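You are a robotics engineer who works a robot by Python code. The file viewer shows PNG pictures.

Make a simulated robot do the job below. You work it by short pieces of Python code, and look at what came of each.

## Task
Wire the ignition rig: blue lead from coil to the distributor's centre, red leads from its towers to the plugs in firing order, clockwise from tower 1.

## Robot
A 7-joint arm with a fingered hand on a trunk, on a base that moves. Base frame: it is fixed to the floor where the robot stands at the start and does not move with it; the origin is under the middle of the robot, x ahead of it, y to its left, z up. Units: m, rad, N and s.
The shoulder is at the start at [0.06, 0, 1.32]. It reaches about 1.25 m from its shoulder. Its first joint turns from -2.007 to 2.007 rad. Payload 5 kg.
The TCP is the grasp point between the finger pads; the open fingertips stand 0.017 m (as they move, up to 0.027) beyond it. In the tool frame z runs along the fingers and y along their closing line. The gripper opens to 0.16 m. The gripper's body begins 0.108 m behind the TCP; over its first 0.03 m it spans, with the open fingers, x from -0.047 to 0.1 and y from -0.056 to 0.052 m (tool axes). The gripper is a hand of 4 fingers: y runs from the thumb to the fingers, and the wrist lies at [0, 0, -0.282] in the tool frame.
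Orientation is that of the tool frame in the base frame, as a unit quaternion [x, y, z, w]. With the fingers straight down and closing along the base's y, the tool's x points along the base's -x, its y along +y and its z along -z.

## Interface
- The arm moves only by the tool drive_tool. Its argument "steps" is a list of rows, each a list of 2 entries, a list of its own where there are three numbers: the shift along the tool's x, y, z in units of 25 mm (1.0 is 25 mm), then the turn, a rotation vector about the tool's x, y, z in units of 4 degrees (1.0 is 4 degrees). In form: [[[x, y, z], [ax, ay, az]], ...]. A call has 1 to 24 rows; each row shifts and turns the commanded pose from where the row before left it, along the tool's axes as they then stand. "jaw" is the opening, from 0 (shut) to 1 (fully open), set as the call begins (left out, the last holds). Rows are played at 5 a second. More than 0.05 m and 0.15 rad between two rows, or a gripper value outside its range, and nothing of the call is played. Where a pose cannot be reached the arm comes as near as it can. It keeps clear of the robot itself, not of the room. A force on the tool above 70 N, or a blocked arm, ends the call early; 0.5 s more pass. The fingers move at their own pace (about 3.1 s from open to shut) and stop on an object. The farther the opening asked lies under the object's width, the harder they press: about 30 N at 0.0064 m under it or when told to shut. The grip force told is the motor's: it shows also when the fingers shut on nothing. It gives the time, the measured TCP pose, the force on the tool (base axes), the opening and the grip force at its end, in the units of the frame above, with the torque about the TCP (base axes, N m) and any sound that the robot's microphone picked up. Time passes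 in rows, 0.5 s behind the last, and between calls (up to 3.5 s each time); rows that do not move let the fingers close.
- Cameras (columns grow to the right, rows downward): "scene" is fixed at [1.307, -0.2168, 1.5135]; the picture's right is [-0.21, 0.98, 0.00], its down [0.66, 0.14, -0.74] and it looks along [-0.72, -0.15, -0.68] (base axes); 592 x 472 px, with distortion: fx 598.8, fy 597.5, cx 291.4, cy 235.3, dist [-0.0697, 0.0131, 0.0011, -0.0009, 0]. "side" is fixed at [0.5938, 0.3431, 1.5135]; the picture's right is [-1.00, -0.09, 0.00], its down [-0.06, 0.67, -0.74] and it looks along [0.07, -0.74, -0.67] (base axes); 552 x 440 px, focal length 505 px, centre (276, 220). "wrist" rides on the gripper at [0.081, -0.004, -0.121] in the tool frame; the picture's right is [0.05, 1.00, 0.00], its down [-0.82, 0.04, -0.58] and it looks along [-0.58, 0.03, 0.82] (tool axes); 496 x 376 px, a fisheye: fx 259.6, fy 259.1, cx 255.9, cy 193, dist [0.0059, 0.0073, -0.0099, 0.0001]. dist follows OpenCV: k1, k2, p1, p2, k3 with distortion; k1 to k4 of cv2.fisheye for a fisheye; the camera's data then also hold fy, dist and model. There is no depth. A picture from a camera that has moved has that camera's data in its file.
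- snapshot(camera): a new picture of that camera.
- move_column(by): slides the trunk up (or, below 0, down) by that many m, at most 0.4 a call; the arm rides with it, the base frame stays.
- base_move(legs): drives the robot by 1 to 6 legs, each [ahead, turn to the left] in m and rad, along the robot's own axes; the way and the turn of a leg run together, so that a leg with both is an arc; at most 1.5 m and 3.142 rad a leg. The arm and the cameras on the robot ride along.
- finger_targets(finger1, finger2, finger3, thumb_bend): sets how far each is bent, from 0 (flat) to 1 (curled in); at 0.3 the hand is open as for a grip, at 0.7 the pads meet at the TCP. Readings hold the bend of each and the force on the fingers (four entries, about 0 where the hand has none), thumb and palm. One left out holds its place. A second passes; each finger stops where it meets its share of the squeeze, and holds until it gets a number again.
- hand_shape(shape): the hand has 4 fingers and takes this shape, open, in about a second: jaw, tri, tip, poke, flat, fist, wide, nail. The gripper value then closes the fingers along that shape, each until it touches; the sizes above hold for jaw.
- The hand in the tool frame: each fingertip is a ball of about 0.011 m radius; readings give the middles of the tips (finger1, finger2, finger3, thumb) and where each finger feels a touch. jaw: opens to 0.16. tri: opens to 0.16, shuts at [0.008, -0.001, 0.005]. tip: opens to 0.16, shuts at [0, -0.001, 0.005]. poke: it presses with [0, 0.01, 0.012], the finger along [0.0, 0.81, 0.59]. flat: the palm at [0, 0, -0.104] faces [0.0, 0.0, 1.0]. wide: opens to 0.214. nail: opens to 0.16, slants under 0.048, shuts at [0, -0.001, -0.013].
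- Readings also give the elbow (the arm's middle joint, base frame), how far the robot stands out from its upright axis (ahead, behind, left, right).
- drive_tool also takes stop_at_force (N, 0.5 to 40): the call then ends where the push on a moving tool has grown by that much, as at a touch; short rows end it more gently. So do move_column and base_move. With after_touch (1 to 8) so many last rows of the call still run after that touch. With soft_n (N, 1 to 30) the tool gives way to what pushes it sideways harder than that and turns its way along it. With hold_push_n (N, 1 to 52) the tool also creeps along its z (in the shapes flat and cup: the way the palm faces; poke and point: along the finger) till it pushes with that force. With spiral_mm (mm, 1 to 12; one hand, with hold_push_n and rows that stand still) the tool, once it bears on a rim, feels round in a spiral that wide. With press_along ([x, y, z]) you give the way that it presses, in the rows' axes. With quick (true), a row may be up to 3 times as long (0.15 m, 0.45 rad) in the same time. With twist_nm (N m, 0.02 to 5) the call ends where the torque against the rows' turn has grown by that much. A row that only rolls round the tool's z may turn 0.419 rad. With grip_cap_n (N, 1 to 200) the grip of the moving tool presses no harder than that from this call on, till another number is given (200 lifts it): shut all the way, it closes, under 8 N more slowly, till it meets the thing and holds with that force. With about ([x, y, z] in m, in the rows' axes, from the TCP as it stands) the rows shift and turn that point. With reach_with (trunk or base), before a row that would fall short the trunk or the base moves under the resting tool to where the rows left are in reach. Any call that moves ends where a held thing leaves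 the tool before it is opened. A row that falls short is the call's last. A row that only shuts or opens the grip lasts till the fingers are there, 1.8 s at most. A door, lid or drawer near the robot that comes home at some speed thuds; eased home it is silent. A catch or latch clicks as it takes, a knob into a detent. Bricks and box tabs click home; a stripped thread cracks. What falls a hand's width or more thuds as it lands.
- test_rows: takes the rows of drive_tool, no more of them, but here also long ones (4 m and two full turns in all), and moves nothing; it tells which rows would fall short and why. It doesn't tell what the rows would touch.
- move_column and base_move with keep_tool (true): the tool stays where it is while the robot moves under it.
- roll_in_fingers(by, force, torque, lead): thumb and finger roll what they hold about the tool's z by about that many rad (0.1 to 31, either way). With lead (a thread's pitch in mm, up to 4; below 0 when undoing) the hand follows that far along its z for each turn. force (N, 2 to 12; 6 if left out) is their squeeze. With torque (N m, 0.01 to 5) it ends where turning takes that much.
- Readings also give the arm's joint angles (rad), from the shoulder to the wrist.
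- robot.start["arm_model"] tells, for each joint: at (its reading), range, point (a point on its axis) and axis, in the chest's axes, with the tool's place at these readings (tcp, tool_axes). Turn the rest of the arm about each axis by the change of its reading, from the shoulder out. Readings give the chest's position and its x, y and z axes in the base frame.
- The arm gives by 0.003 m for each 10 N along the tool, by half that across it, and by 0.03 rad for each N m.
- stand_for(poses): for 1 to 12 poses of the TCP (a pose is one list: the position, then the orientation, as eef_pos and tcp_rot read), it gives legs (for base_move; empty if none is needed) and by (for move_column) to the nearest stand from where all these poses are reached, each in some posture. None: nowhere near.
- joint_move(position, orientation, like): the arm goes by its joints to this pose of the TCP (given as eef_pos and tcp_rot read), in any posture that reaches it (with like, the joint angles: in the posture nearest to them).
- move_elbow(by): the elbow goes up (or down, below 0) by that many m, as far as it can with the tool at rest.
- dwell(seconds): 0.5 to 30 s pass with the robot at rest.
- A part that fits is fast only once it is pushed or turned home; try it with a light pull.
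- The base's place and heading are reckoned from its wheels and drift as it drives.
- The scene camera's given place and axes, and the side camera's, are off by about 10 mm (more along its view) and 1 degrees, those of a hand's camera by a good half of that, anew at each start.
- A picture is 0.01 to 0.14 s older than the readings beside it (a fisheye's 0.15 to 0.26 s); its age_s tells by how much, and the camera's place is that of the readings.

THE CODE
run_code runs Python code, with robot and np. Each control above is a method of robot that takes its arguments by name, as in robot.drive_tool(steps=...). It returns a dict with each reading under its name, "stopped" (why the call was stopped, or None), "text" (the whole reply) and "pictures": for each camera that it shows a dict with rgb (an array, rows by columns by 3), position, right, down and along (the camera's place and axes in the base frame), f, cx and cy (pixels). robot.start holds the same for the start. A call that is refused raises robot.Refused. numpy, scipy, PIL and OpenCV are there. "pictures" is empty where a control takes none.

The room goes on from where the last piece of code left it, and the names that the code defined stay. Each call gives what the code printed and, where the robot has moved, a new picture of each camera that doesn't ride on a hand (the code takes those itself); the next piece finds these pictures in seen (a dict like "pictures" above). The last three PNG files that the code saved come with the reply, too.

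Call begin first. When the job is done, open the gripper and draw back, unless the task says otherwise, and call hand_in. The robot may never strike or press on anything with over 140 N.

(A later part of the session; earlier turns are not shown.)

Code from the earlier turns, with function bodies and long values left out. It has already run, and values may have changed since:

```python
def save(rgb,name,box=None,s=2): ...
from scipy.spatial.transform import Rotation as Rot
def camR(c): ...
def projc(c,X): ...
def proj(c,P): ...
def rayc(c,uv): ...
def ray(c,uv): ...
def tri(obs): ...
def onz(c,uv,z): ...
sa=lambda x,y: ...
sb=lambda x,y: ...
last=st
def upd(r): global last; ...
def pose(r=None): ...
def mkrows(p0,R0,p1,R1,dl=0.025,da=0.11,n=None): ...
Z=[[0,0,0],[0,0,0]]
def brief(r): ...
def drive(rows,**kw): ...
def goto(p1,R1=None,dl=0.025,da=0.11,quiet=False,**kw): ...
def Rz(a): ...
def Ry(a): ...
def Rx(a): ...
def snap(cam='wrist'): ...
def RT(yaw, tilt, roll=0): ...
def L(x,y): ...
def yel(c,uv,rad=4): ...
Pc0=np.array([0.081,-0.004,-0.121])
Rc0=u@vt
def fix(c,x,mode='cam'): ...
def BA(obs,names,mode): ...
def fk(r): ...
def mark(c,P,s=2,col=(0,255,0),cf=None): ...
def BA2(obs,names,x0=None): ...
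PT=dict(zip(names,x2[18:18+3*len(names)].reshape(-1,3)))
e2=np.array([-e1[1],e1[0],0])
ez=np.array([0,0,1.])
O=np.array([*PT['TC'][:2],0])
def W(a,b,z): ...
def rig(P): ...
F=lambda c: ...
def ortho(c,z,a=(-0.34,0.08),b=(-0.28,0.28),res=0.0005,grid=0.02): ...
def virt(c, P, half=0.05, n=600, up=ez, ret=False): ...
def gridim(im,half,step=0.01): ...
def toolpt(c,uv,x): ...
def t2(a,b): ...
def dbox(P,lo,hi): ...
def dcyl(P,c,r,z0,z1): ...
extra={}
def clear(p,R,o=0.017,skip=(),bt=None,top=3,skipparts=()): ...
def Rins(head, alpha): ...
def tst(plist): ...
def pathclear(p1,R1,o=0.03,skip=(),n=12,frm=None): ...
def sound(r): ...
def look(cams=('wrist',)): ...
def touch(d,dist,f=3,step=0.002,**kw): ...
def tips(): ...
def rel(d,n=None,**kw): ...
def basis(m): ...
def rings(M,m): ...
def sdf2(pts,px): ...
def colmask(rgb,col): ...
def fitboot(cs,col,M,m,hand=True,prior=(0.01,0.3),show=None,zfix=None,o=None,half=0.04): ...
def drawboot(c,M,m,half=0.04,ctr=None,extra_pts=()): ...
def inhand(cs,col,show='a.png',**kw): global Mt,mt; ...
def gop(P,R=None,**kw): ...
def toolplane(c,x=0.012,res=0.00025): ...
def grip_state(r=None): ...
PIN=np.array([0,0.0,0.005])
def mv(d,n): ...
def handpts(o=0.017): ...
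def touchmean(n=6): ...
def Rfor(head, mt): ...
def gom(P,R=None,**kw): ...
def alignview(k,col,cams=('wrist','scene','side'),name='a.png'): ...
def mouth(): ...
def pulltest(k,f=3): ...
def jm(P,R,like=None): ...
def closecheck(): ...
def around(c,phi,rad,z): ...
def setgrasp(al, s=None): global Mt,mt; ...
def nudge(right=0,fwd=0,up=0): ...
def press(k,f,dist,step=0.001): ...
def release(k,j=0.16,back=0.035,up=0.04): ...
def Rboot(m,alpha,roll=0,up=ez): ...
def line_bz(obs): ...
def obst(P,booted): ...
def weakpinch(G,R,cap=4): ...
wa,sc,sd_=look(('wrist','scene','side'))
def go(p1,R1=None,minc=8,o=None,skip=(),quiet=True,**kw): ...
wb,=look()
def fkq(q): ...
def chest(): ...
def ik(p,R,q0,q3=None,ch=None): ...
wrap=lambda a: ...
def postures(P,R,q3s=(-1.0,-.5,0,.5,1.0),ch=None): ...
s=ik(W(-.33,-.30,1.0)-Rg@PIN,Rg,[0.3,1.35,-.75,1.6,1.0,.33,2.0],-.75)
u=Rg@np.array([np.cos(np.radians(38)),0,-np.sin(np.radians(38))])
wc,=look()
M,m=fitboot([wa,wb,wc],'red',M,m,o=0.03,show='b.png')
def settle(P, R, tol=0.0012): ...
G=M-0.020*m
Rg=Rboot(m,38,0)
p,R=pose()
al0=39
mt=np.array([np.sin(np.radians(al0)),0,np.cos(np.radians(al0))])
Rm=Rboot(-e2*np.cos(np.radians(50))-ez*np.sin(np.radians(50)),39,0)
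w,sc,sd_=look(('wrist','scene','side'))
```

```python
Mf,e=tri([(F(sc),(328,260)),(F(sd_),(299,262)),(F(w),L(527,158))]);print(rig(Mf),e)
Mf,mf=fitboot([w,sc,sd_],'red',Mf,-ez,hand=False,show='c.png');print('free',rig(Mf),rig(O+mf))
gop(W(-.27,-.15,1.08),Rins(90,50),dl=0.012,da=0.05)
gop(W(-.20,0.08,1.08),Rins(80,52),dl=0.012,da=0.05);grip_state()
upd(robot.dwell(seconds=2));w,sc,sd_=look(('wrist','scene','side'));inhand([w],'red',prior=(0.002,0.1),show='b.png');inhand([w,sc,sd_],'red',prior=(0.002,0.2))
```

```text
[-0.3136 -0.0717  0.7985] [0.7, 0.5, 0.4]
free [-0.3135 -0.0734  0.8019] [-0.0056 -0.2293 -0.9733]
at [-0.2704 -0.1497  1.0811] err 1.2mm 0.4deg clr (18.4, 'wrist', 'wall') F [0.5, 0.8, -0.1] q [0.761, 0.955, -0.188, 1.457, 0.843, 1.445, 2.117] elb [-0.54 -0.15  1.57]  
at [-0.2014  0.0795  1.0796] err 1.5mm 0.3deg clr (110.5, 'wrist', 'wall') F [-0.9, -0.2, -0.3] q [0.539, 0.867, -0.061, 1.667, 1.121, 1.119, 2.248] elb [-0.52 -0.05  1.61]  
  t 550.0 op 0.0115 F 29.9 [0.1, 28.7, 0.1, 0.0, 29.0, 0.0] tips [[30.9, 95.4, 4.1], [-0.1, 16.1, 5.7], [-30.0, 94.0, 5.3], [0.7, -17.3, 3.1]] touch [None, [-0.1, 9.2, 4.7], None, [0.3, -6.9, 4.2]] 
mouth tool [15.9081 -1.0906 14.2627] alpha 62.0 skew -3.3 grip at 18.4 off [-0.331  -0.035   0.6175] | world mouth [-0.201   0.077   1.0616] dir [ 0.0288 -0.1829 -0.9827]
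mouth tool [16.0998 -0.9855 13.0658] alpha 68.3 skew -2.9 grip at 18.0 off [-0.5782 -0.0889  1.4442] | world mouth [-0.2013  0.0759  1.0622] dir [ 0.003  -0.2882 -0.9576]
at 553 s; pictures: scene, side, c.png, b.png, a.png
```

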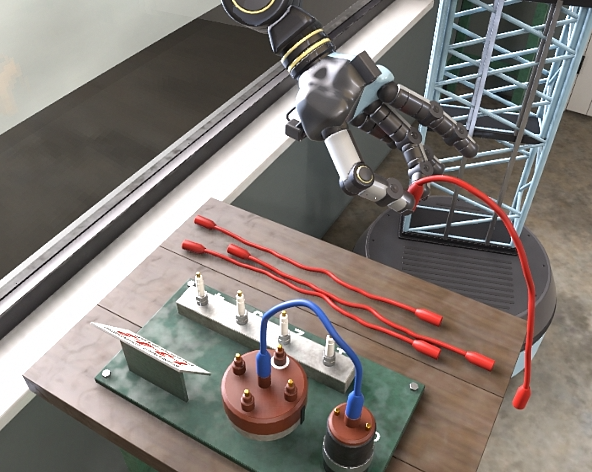

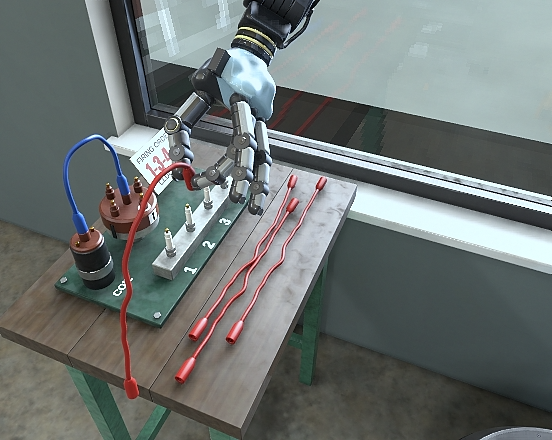

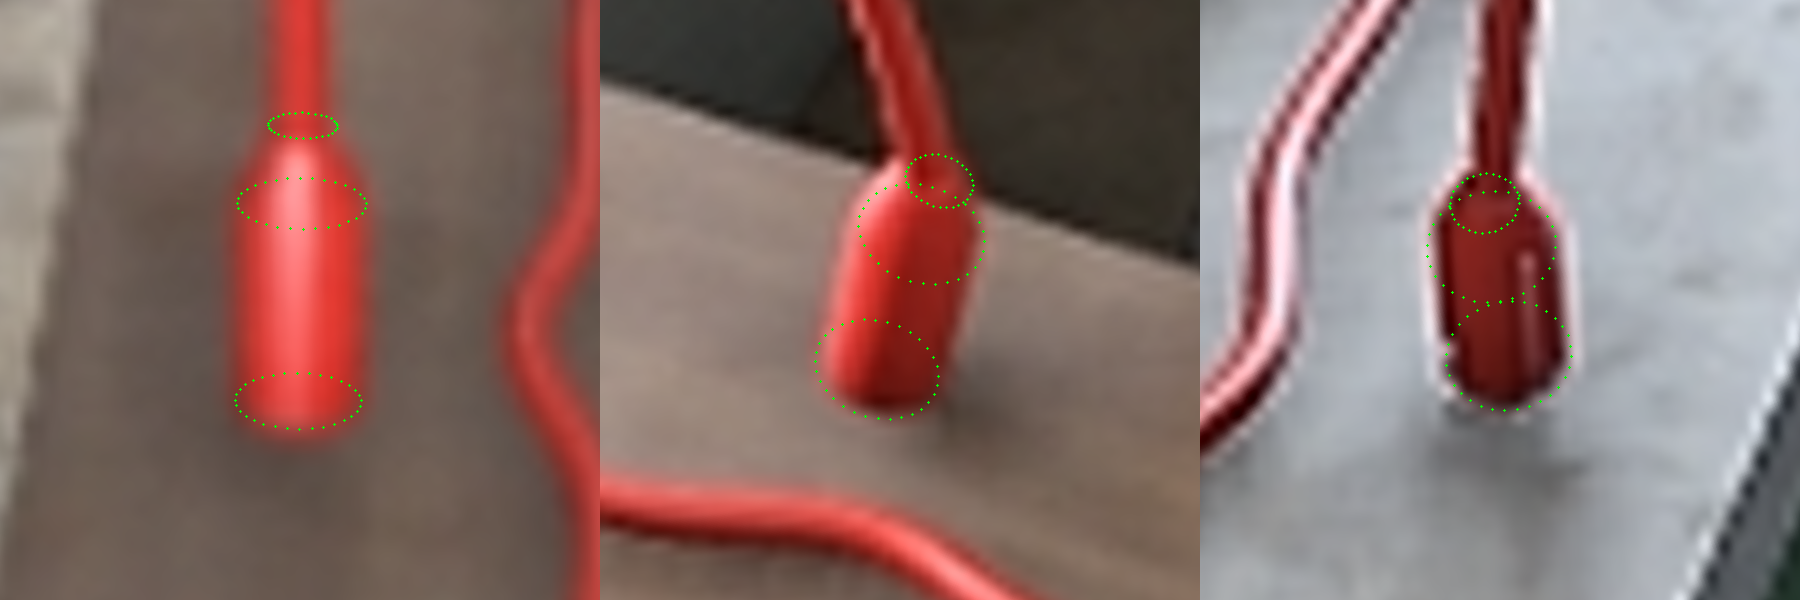

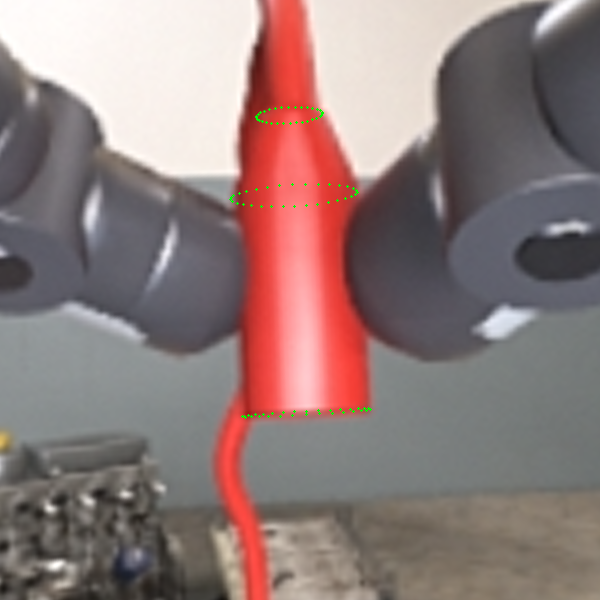

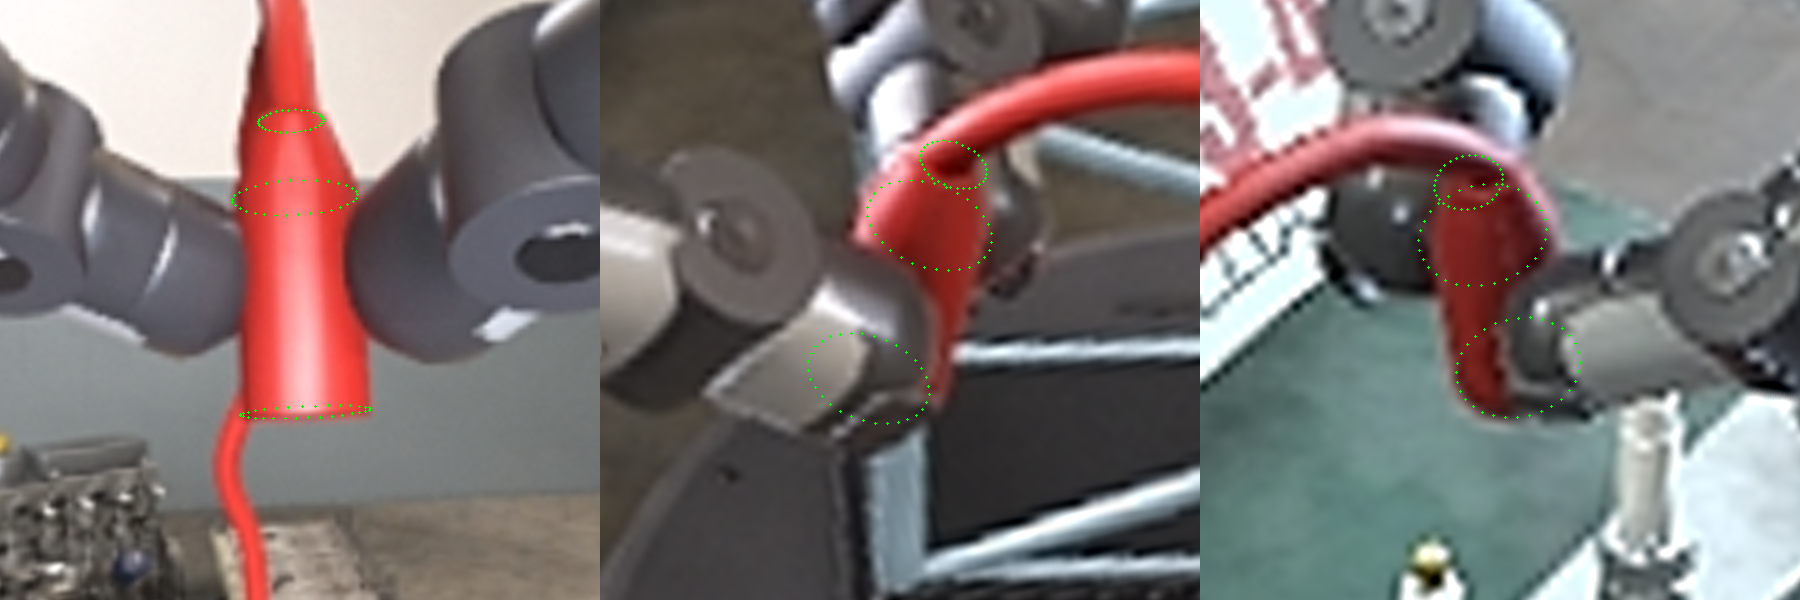

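```python
Mf,e=tri([(F(sc),(519,408)),(F(sd_),(134,398))]);print('free',rig(Mf),e)
for h in(10,18,25,32):
    R=Rins(h,63);print(h,clear(PT['P1']+.003*ez-R@PIN,R,0.026,('P1',)))
postures(PT['P1'],Rins(20,63),(-.5,0,.5))
Ra=Rins(80,52);Rb=Rins(20,55)
tst([(W(-.18,.13,1.08),Ra),(W(-.18,.13,.97),Ra),(W(-.16,.06,.96),Ra),(W(-.12,.04,.96),Rb),(PT['P1'],Rins(20,63))])
```

```text
free [-0.1869  0.2831  0.8067] [0.7, 0.6]
10 [(15.6, 't', 'P2'), (28.9, 'ttip', 'P2'), (34.3, 'nail', 'dist')]
18 [(10.8, 't', 'P2'), (29.9, 'ttip', 'P2'), (31.6, 'nail', 'dist')]
25 [(7.0, 't', 'P2'), (29.7, 'nail', 'dist'), (31.4, 'ttip', 'P2')]
32 [(4.8, 't', 'P2'), (28.4, 'nail', 'dist'), (29.3, 'ttip', 'dist')]
   [ 0.06  1.26 -0.5   1.83  2.68  1.19  2.09] flip [-0.46 -1.19 -1.05] elbow [-0.45  0.15  1.44]
   [0.48 1.16 0.   1.83 2.58 0.97 1.66] flip [-0.56 -0.97 -1.48] elbow [-0.45 -0.03  1.48]
   [0.9  1.26 0.5  1.83 2.6  0.74 1.16] flip [-0.54 -0.74 -1.98] elbow [-0.51 -0.21  1.44]
every row is in reach
at 557 s; pictures: scene, side
```

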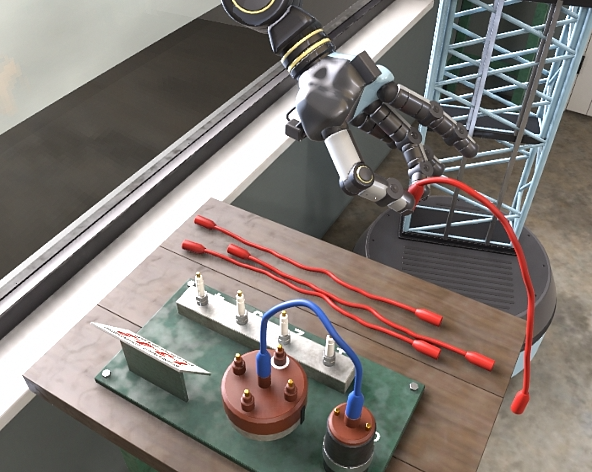

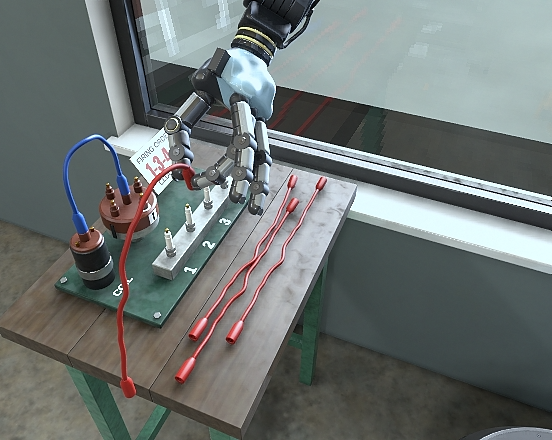

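```python
inhand([w],'red',prior=(0.002,0.05));setgrasp(64,0.0182)
gop(W(-.17,.11,1.08),Ra,dl=0.012);gop(W(-.17,.11,.985),Ra,dl=0.012);gop(W(-.16,.065,.975),Ra,dl=0.008)
mw=pose()[1]@mt;print(rig(O+mw))
Rb=Rot.from_rotvec(mw*np.radians(66)).as_matrix()@pose()[1]
gop(W(-.15,.06,.975),Rb,dl=0.008,da=0.05);grip_state()
Ri=Rfor(14,mt);gop(W(-.13,.045,.96),Ri,dl=0.006,da=0.04);grip_state()
upd(robot.dwell(seconds=1));w,sc,sd_=look(('wrist','scene','side'));inhand([w,sc,sd_],'red',prior=(0.002,0.1))
save(w['rgb'],'b.png')
```

```text
mouth tool [16.293  -1.0723 13.7819] alpha 63.1 skew -3.2 grip at 18.5 off [-0.2064 -0.047   0.4005] | world mouth [-0.2011  0.0764  1.0616] dir [ 0.0236 -0.2011 -0.9793]
Mt [16.3331 -1.0723 12.6662] mt [ 0.8974 -0.0552  0.4377]
at [-0.1691  0.11    1.081 ] err 1.3mm 0.4deg clr (105.3, 't', 'blue') F [0.7, 1.0, -1.0] q [0.503, 0.901, -0.042, 1.595, 1.136, 1.107, 2.309] elb [-0.51 -0.04  1.6 ]  
at [-0.1705  0.1101  0.9836] err 1.5mm 0.1deg clr (96.9, 't', 'P1') F [-1.3, 1.5, -0.1] q [0.518, 1.047, -0.019, 1.552, 1.171, 1.047, 2.21] elb [-0.48 -0.05  1.54]  
at [-0.1583  0.065   0.9759] err 1.9mm 0.2deg clr (69.9, 'ttip', 'P1') F [0.6, 0.1, 0.3] q [0.56, 1.087, -0.044, 1.475, 1.131, 1.103, 2.225] elb [-0.47 -0.07  1.51]  
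[ 0.0176 -0.2121 -0.9771]
at [-0.1511  0.0596  0.9744] err 1.3mm 0.4deg clr (66.4, 'nail', 'P1') F [0.5, -0.5, 0.3] q [1.422, 1.908, 1.321, 2.077, 0.171, -0.922, 2.615] elb [-0.68 -0.35  1.14]  
  !! elbow [-0.6756 -0.3545  1.145 ]
  t 572.5 op 0.011 F 30.1 [0.0, 28.4, 0.0, 0.1, 28.9, 0.0] tips [[30.9, 95.4, 4.1], [0.1, 15.3, 6.1], [-30.0, 94.0, 5.3], [0.1, -16.0, 4.3]] touch [None, [-0.5, 7.6, 5.1], None, [-1.0, -7.6, 4.1]] 
at [-0.1298  0.0463  0.9593] err 1.5mm 0.3deg clr (44.0, 'nail', 'P1') F [0.6, -0.4, -0.5] q [1.456, 1.913, 1.309, 1.991, 0.183, -0.716, 2.775] elb [-0.69 -0.36  1.14]  
  !! elbow [-0.6913 -0.363   1.1422]
  t 574.3 op 0.011 F 29.9 [0.0, 28.0, 0.0, 0.0, 28.3, 0.0] tips [[30.9, 95.4, 4.1], [0.1, 15.3, 6.1], [-30.0, 94.0, 5.3], [0.1, -16.0, 4.3]] touch [None, [-0.4, 8.6, 4.9], None, [0.1, -8.1, 4.2]] 
mouth tool [18.2424 -0.7404  7.0673] alpha 92.2 skew -0.4 grip at 18.2 off [ 0.1002 -0.6061  2.7565] | world mouth [-0.1357  0.0448  0.9422] dir [-0.4634 -0.0788 -0.8826]
at 576 s; pictures: scene, side, a.png, b.png
```

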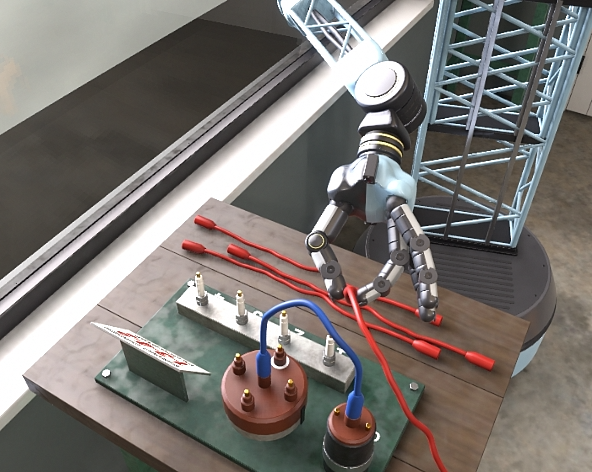

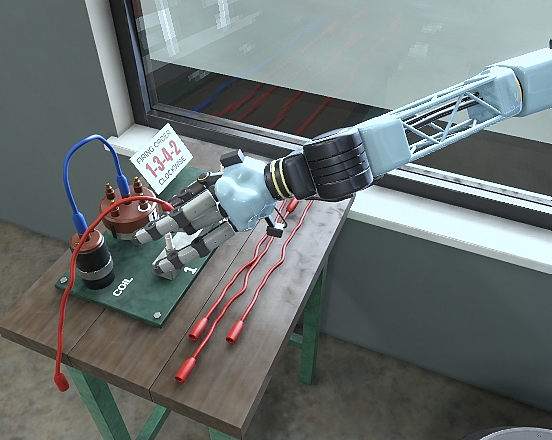

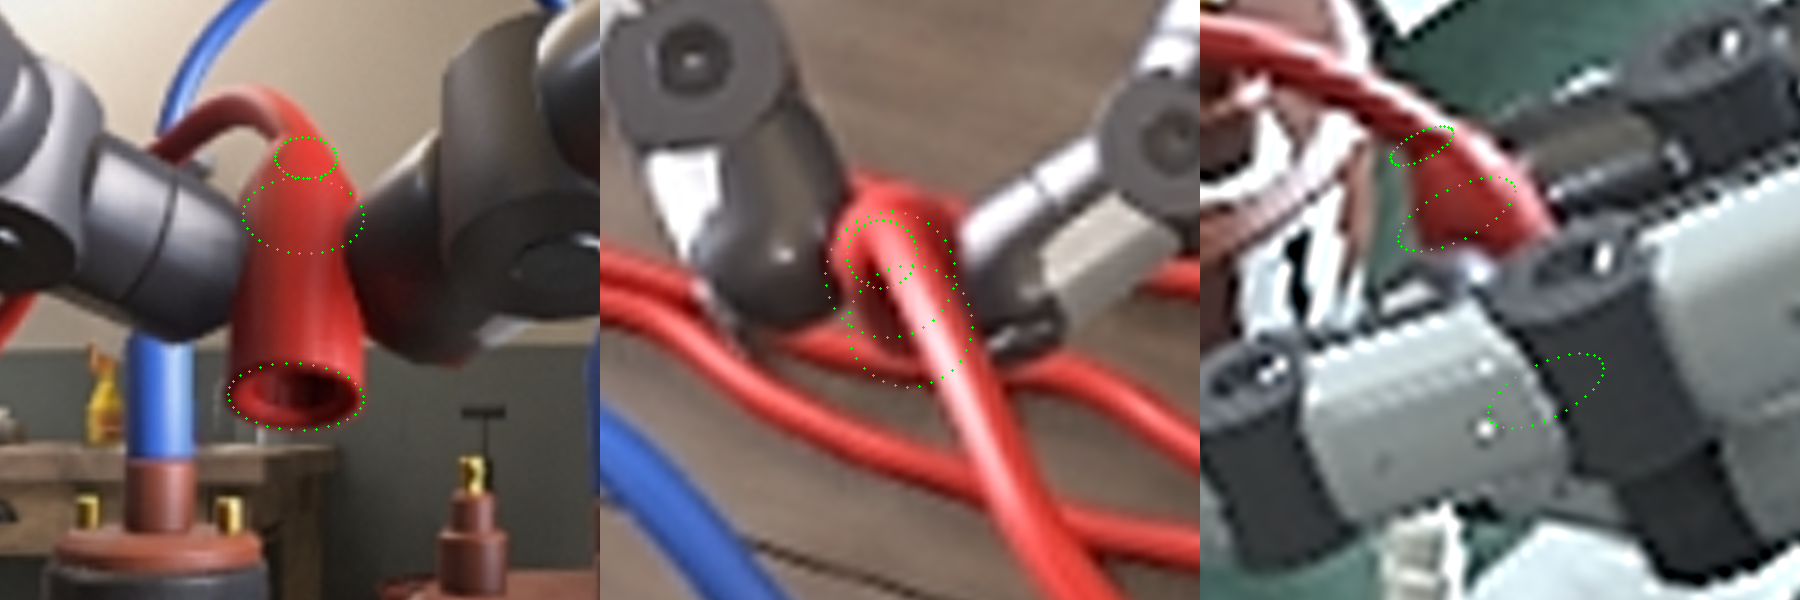

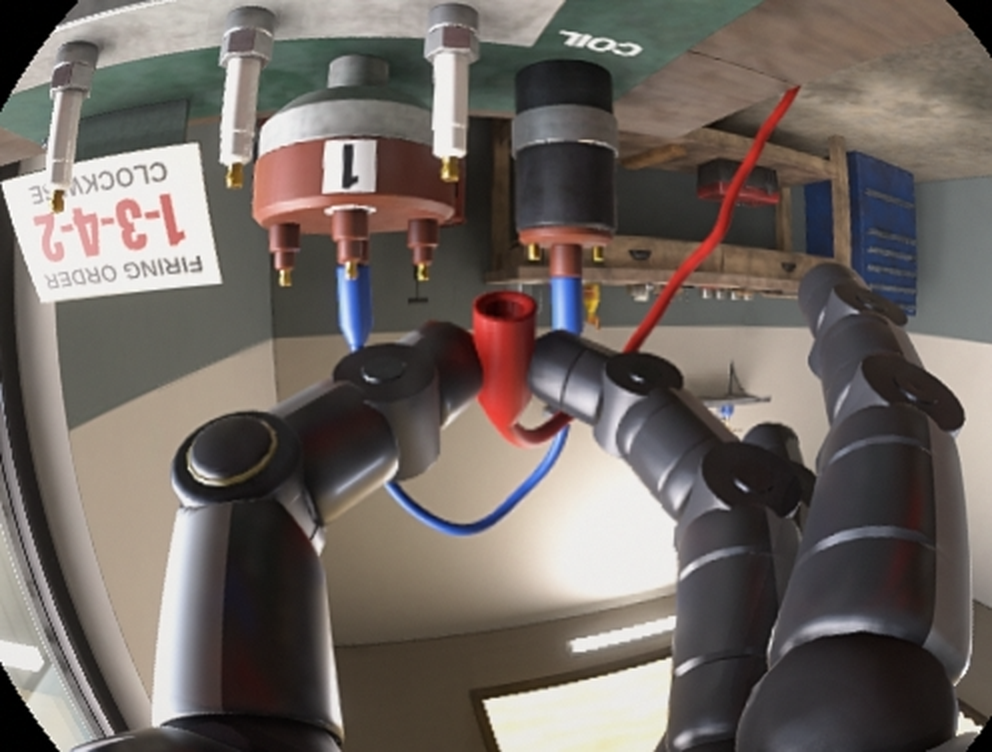

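```python
gop(W(-.17,.08,1.0),Rins(25,55),dl=0.012,da=0.05);grip_state()
gop(W(-.22,.11,1.04),Rins(55,50),dl=0.012,da=0.05)
gop(W(-.27,.12,1.06),Rins(88,40),dl=0.012,da=0.05);grip_state()
```

```text
at [-0.1707  0.0777  1.0011] err 2.7mm 0.3deg clr (43.4, 'nail', 'P1') F [0.1, 0.0, -0.8] q [1.424, 1.702, 1.323, 2.073, 0.581, -0.693, 2.548] elb [-0.67 -0.38  1.24]  
  !! elbow [-0.6655 -0.3796  1.2445]
  t 581.5 op 0.011 F 29.7 [0.1, 28.4, 0.1, 0.0, 28.0, 0.0] tips [[30.9, 95.4, 4.1], [0.1, 15.3, 6.1], [-30.0, 94.0, 5.3], [0.1, -16.0, 4.3]] touch [None, [0.4, 7.2, 5.3], None, [-0.3, -8.3, 3.7]] 
at [-0.2188  0.1105  1.0401] err 1.3mm 0.1deg clr (98.9, 'nail', 'P1') F [-0.6, 0.0, -0.5] q [1.134, 1.002, 0.794, 1.991, 1.155, 0.218, 2.236] elb [-0.6  -0.25  1.56]  
at [-0.2704  0.1194  1.0605] err 0.8mm 0.2deg clr (164.5, 'nail', 'P1') F [-0.4, -0.2, 0.3] q [0.791, 0.81, 0.407, 1.826, 0.604, 0.756, 2.519] elb [-0.56 -0.12  1.63]  
  t 587.6 op 0.011 F 30.1 [0.0, 28.3, 0.1, 0.0, 28.2, 0.0] tips [[30.9, 95.4, 4.1], [0.1, 15.3, 6.1], [-30.0, 94.0, 5.3], [-0.3, -16.8, 3.5]] touch [None, [0.2, 7.6, 4.3], None, [0.4, -7.6, 4.6]]
at 588 s; pictures: scene, side
```

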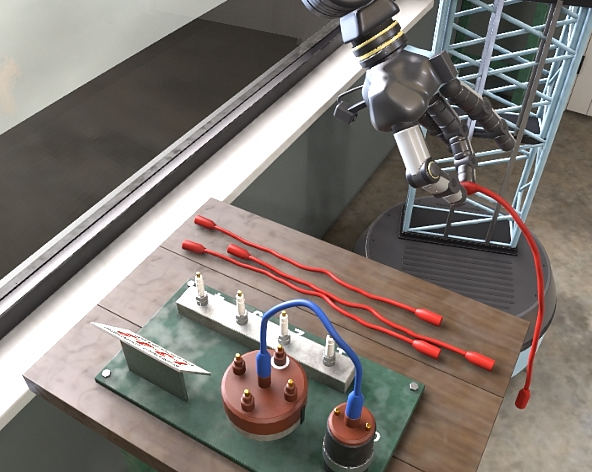

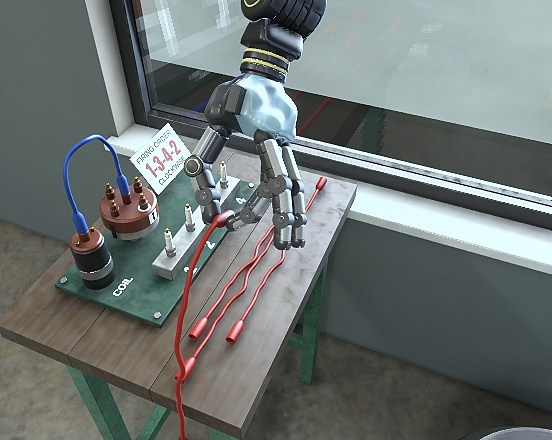

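```python
w,=look();inhand([w],'red',prior=(0.002,0.2))
Rl=Rins(90,5)
tst([(W(-.312,.12,1.0),Rins(90,25)),(W(-.312,.02,.90),Rins(90,15)),(W(-.312,-.075,.82),Rl)])
gop(W(-.312,.12,1.0),Rins(90,25),dl=0.012,da=0.05)
gop(W(-.312,.02,.90),Rins(90,15),dl=0.010,da=0.05)
gop(W(-.312,-.075,.835),Rl,dl=0.008,da=0.05);grip_state()
```

```text
mouth tool [21.1015 -0.0159 -3.7199] alpha 110.4 skew 1.4 grip at 22.8 off [-0.2747 -0.5711 -0.7795] | world mouth [-0.2711  0.0977  1.0533] dir [-0.0574 -0.9402 -0.3356]
every row is in reach

at [-0.312   0.1214  0.9997] err 1.4mm 0.2deg clr (184.7, 'nail', 'table') F [0.3, 0.7, 0.4] q [0.604, 0.768, 0.267, 1.944, 0.506, 0.543, 2.602] elb [-0.56 -0.05  1.65]  
at [-0.3115  0.0206  0.9003] err 0.8mm 0.1deg clr (85.1, 'nail', 'table') F [0.1, 0.2, 0.2] q [0.571, 0.909, 0.122, 1.887, 0.398, 0.428, 2.59] elb [-0.52 -0.06  1.59]  
at [-0.3117 -0.0775  0.8335] err 2.9mm 0.4deg clr (20.9, 'nail', 'table') F [-0.2, 0.1, -0.5] q [0.532, 1.016, -0.024, 1.815, 0.316, 0.351, 2.609] elb [-0.49 -0.05  1.55]  
  t 601.7 op 0.0114 F 30.0 [0.0, 28.9, 0.0, 0.1, 28.9, 0.0] tips [[30.9, 95.4, 4.1], [0.1, 15.3, 6.1], [-30.0, 94.0, 5.3], [-0.4, -17.3, 3.0]] touch [None, [0.4, 8.4, 4.8], None, [0.0, -8.4, 4.1]]
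at 602 s; pictures: scene, side, a.png
```

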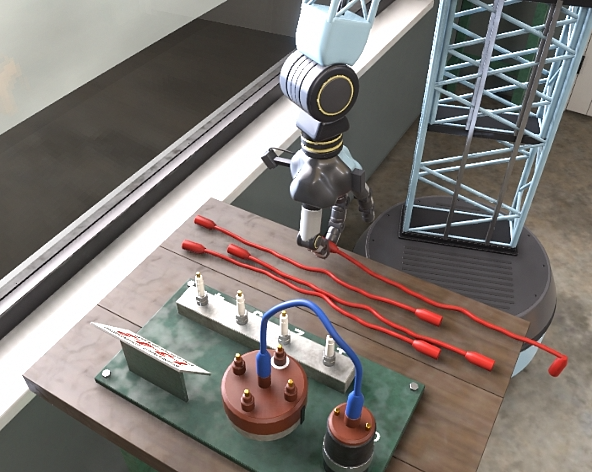

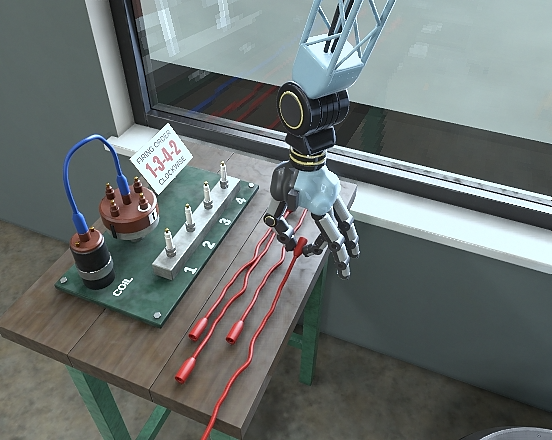

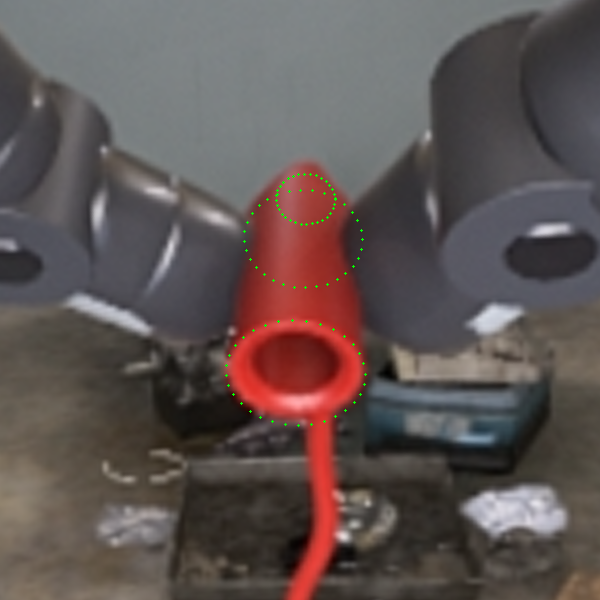

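```python
touch(-ez,0.024,3,0.0015)
drive([Z]*2,jaw=0.14);drive([Z]*3);grip_state()
rel(0.03*ez);drive([Z],jaw=0.2);rel(0.12*ez)
gop(W(-.33,.10,1.0),Rins(90,5))
R=Rins(20,25);s=ik(W(-.40,.30,.98)-R@PIN,R,[0,0.8,0,1.8,0,.3,-1.5],0);print(s)
jm(W(-.40,.30,.98),R,s[0].tolist())
gop(W(-.38,.31,.83),Rins(10,25));wa,sc=look(('wrist','scene'))
save(wa['rgb'],'a.png')
```

```text
touch: moved 19.0 pin [-0.311  -0.0746  0.8145] F [0.0, 0.3, 1.1] ff [0.0, 29.5, 0.0, 0.0, 30.2, 0.0] op 0.0115 | stopped in row 16: the force on the tool changed by as much as was asked; the commanded pose now lies on the row's line, as far along as the tool got {'touch': [None, [-0.0003, 0.0082, 0.0046], None, [-0.0004, -0.0082, 0.0037]], 'stopped in row 16': "the force on the tool changed by as much as was asked; the commanded pose now lies on the row's line, as far along as the tool got"}
  t 611.2 op 0.0229 F 0.1 [0.0, 0.1, 0.1, 0.1, 2.6, 0.0] tips [[29.7, 122.6, -12.5], [0.1, 21.2, 6.1], [-30.4, 122.7, -13.1], [-0.4, -23.6, 4.2]] touch [None, None, None, [8.1, -26.1, 18.9]] 
rel [ 0.  0. 30.] pin [-0.3112 -0.0746  0.8449] F [-1.4, 0.1, -0.3] ff [0.1, 0.1, 0.0, 0.0, 0.1, 0.1] op 0.0234 0.1 |  
rel [  0.   0. 120.] pin [-0.3113 -0.0748  0.9648] F [0.3, -0.2, -0.6] ff [0.0, 0.0, 0.0, 0.0, 0.1, 0.0] op 0.0324 0.0 |  
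at [-0.3293  0.1021  0.9984] err 2.7mm 0.2deg clr (150.7, 'nail', 'table') F [0.8, -0.2, 0.1] q [0.054, 0.702, -0.253, 1.997, 0.518, 0.51, 2.745] elb [-0.58  0.12  1.67]  
(array([-0.1673,  0.6627,  0.    ,  2.3125,  0.2078, -0.2722, -1.651 ]), array([-0.6193,  0.2034,  1.6872]))
jm at [-0.3999  0.2992  0.9805] q [-0.194, 0.663, -0.031, 2.313, 0.143, -0.267, -1.578] elbow [0.3952, 0.0663, 1.6879]  
at [-0.3795  0.3109  0.8287] err 1.7mm 0.4deg clr (32.8, 'nail', 'table') F [-0.3, -0.4, -0.5] q [-0.239, 1.009, -0.033, 2.135, 0.304, -0.428, -1.513] elb [-0.54  0.28  1.55]
at 629 s; pictures: scene, side, a.png
```

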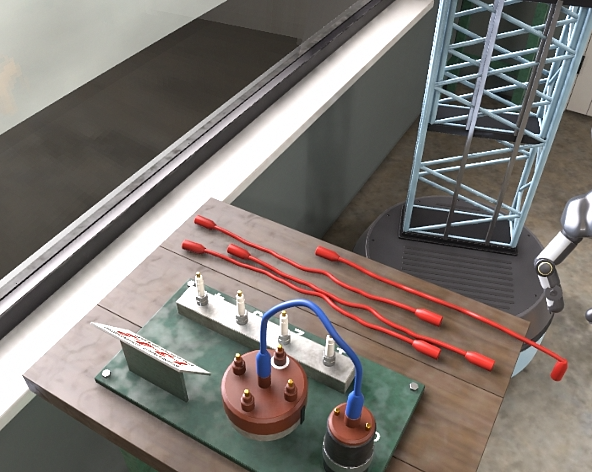

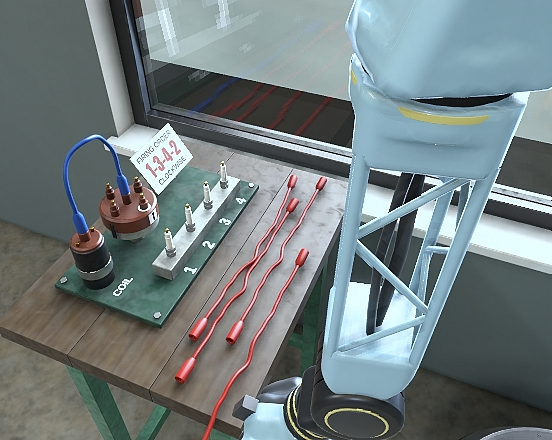

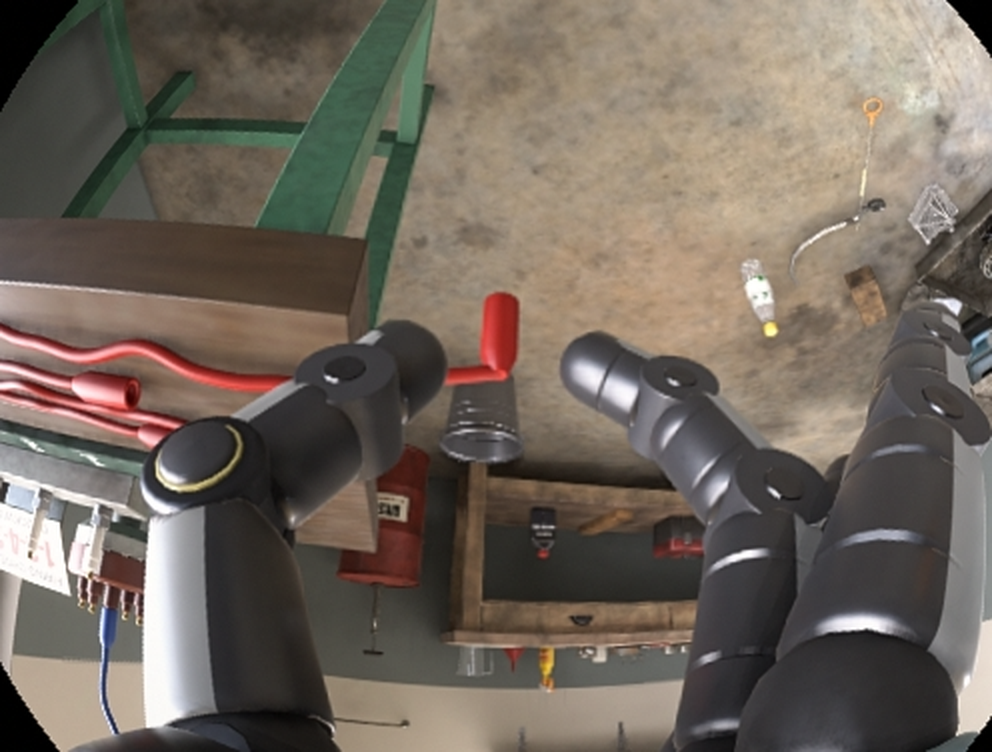

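```python
import inspect
print(rig(pose()[0]), last['text'])
```

```text
[-0.3815  0.3106  0.8334] clock: 628.6
eef_pos: [0.6556, 0.0852, 0.8334]
tcp_rot: [0.065, 0.974, -0.016, 0.216]
contact_force: [-0.4, -0.5, -0.7]
mean force: [0.18, -0.27, -0.22]
ft_torque: [-0.03, -0.01, -0.01]
opening: 0.0324
finger_force: 0.2
shape: tip
bend: [0.02, 0.62, 0.03, 0.62]
finger forces: [0.0, 0.1, 0.0, 0.0, 0.0, 0.1]
fingertips: [[0.03, 0.1209, -0.013], [0.0004, 0.0257, 0.0064], [-0.0298, 0.1218, -0.0114], [-0.0006, -0.0286, 0.0043]]
joint angles: [-0.237, 1.009, -0.033, 2.135, 0.302, -0.428, -1.513]
elbow: [0.492, 0.1055, 1.5512]
trunk travel left (down, up): [-0.675, 0.315]
robot x, y, heading: [-0.0046, 0.0023, -0.001]
stands out: [0.709, 0.31, 0.35, 0.35]
chest position: [-0.0009, -0.0002, 1.3215]
chest axes: [[1.0, 0.0, -0.0001], [0.0, 1.0, -0.0001], [0.0001, 0.0001, 1.0]]
at 629 s; pictures: none, as the robot has not moved
```

```python
wa=snap('wrist');sc=snap('scene');sd=snap('side')
save(wa['rgb'],'a.png');save(sc['rgb'],'b.png');save(sd['rgb'],'c.png')
```

```text
at 629 s; pictures: a.png, b.png, c.png
```

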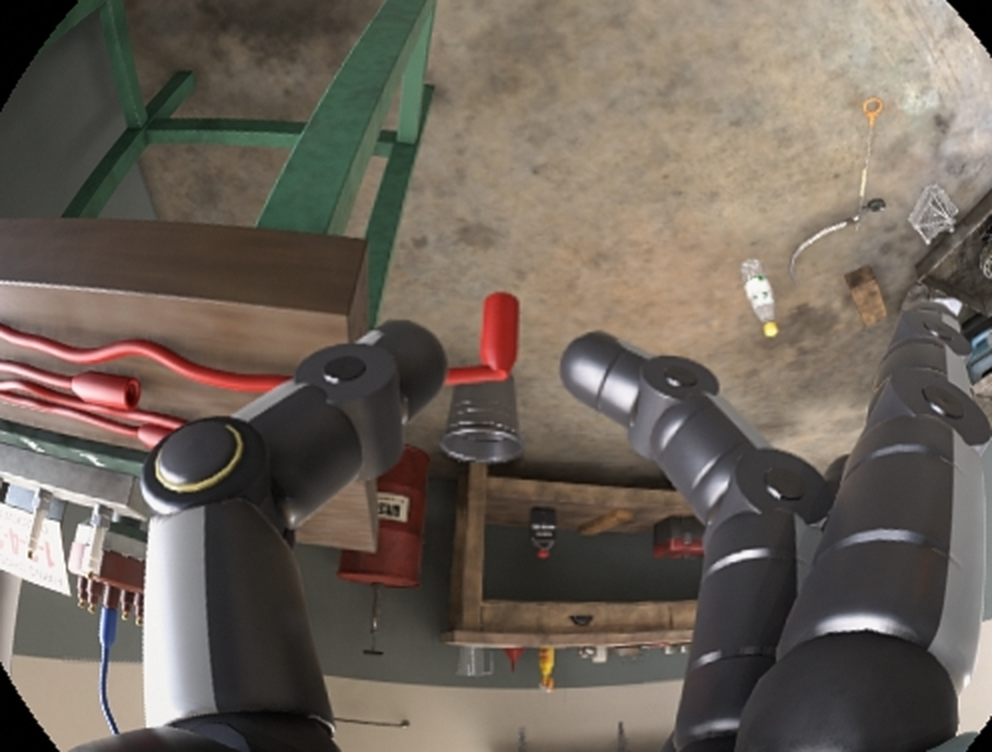

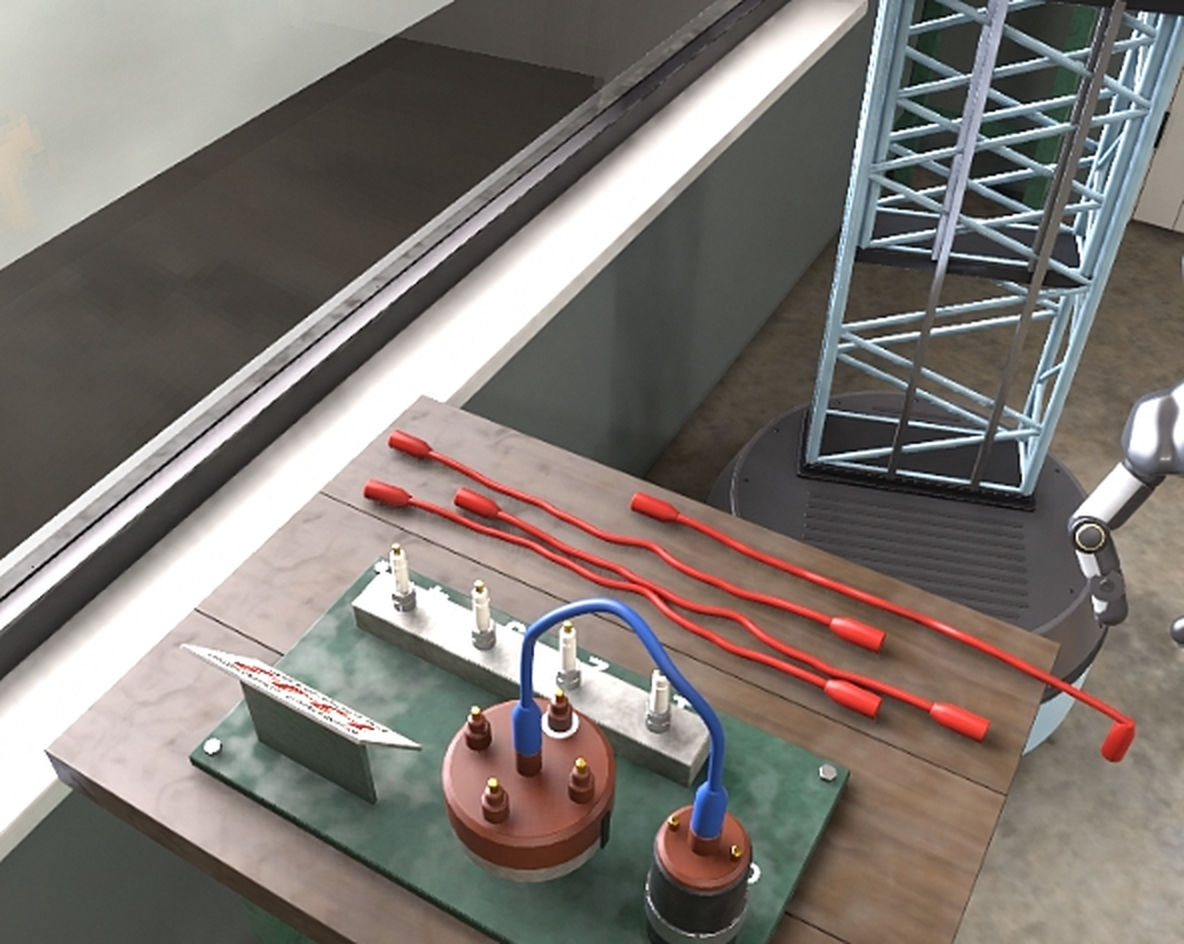

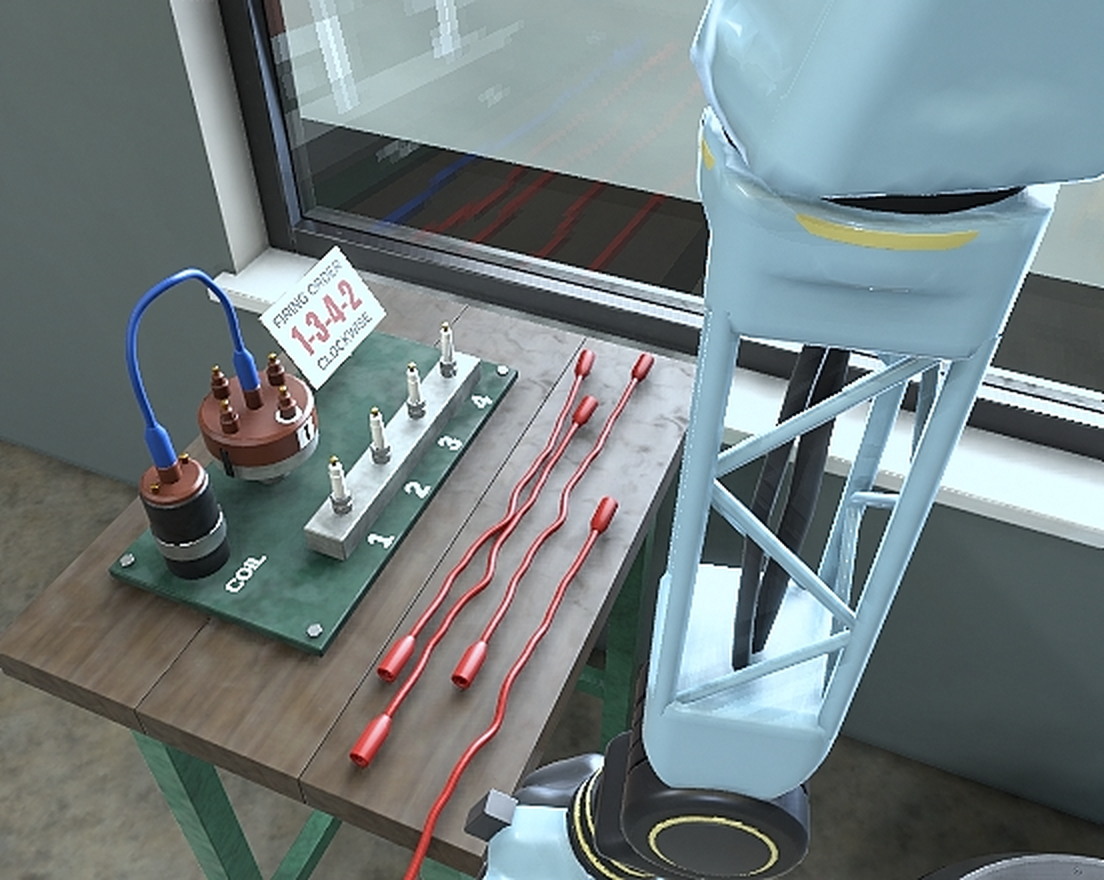

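```python
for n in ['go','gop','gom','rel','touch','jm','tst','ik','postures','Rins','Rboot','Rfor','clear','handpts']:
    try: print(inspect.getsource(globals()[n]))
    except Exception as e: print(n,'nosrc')
print(obst, extra.keys())
Pm,e=tri([(F(wa),L(501,294)),(F(sc),(556,379))]);print(rig(Pm),e)
Pn,e=tri([(F(wa),L(499,372)),(F(sc),(563,362))]);print(rig(Pn),e)
```

```text
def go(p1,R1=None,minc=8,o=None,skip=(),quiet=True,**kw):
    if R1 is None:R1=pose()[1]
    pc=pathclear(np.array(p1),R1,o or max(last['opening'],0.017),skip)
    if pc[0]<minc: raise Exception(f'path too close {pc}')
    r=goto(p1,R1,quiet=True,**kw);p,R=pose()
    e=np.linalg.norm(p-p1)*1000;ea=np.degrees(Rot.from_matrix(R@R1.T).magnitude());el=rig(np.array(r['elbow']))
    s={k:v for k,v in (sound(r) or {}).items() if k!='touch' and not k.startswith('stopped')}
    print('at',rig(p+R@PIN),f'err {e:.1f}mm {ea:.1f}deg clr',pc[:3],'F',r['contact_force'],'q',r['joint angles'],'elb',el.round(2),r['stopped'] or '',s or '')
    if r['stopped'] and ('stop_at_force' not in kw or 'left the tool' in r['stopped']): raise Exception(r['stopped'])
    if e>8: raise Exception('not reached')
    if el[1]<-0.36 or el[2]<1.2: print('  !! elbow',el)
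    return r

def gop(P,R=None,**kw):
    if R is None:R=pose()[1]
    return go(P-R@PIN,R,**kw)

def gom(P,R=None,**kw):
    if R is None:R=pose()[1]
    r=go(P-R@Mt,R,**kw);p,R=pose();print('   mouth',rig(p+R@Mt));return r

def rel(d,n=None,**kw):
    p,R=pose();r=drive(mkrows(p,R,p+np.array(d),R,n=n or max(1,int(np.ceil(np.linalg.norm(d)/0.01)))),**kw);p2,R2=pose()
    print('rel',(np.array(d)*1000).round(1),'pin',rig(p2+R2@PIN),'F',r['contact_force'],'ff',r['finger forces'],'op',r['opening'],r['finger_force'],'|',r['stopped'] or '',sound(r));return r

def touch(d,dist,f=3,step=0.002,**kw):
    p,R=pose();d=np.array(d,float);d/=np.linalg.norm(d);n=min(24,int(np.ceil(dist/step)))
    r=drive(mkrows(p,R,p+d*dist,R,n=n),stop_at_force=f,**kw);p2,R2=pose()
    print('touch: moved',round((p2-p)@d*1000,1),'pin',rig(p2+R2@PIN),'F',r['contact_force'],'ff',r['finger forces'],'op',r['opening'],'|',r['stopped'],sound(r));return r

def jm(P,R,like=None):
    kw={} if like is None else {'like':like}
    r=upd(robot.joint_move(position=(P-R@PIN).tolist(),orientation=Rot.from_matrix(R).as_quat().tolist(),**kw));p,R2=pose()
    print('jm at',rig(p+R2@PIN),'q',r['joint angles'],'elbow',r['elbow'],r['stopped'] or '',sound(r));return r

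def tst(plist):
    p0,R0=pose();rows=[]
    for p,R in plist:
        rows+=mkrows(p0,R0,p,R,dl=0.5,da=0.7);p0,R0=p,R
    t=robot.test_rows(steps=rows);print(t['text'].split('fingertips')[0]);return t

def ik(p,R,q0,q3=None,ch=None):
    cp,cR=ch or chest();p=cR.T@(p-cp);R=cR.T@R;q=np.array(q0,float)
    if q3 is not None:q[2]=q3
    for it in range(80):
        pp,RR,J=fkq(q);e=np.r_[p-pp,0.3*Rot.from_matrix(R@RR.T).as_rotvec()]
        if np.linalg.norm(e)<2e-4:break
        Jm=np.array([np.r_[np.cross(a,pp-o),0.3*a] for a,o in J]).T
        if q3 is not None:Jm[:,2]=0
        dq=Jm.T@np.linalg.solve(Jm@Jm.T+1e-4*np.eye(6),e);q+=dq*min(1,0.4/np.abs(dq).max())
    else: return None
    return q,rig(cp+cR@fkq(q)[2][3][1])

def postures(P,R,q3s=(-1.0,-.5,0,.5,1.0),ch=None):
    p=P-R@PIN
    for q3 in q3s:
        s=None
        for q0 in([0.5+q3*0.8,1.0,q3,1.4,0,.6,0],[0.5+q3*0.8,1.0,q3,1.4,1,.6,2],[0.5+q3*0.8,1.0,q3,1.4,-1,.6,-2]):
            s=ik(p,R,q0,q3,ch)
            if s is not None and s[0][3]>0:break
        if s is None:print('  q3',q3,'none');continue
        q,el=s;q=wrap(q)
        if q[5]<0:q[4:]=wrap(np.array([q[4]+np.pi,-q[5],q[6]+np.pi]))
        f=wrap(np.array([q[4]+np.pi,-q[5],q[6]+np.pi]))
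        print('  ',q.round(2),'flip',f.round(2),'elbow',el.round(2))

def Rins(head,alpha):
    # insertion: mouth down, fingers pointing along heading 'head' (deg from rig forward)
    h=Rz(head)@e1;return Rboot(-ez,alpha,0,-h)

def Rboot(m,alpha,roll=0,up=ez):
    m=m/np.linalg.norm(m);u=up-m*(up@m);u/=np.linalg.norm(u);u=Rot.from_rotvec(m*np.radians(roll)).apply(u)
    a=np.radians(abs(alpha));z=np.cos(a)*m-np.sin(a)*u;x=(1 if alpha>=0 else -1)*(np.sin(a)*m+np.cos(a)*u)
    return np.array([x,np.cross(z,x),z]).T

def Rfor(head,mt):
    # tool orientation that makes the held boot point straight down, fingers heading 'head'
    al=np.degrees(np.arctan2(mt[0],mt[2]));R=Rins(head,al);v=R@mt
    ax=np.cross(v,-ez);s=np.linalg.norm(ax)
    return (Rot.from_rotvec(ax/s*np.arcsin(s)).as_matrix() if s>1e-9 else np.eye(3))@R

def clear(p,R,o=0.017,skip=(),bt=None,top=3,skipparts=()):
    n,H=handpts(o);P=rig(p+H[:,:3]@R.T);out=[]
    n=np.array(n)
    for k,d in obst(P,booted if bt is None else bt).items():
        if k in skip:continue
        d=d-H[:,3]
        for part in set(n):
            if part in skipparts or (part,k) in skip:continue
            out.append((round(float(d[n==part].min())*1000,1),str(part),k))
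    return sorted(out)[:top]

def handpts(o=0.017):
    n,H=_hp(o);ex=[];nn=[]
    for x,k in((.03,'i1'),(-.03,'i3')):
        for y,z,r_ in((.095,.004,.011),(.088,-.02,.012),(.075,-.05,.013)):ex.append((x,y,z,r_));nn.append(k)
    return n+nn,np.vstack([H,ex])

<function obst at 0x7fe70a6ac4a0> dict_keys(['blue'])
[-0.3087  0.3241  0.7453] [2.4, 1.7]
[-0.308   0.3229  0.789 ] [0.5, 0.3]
at 629 s; pictures: none, as the robot has not moved
```

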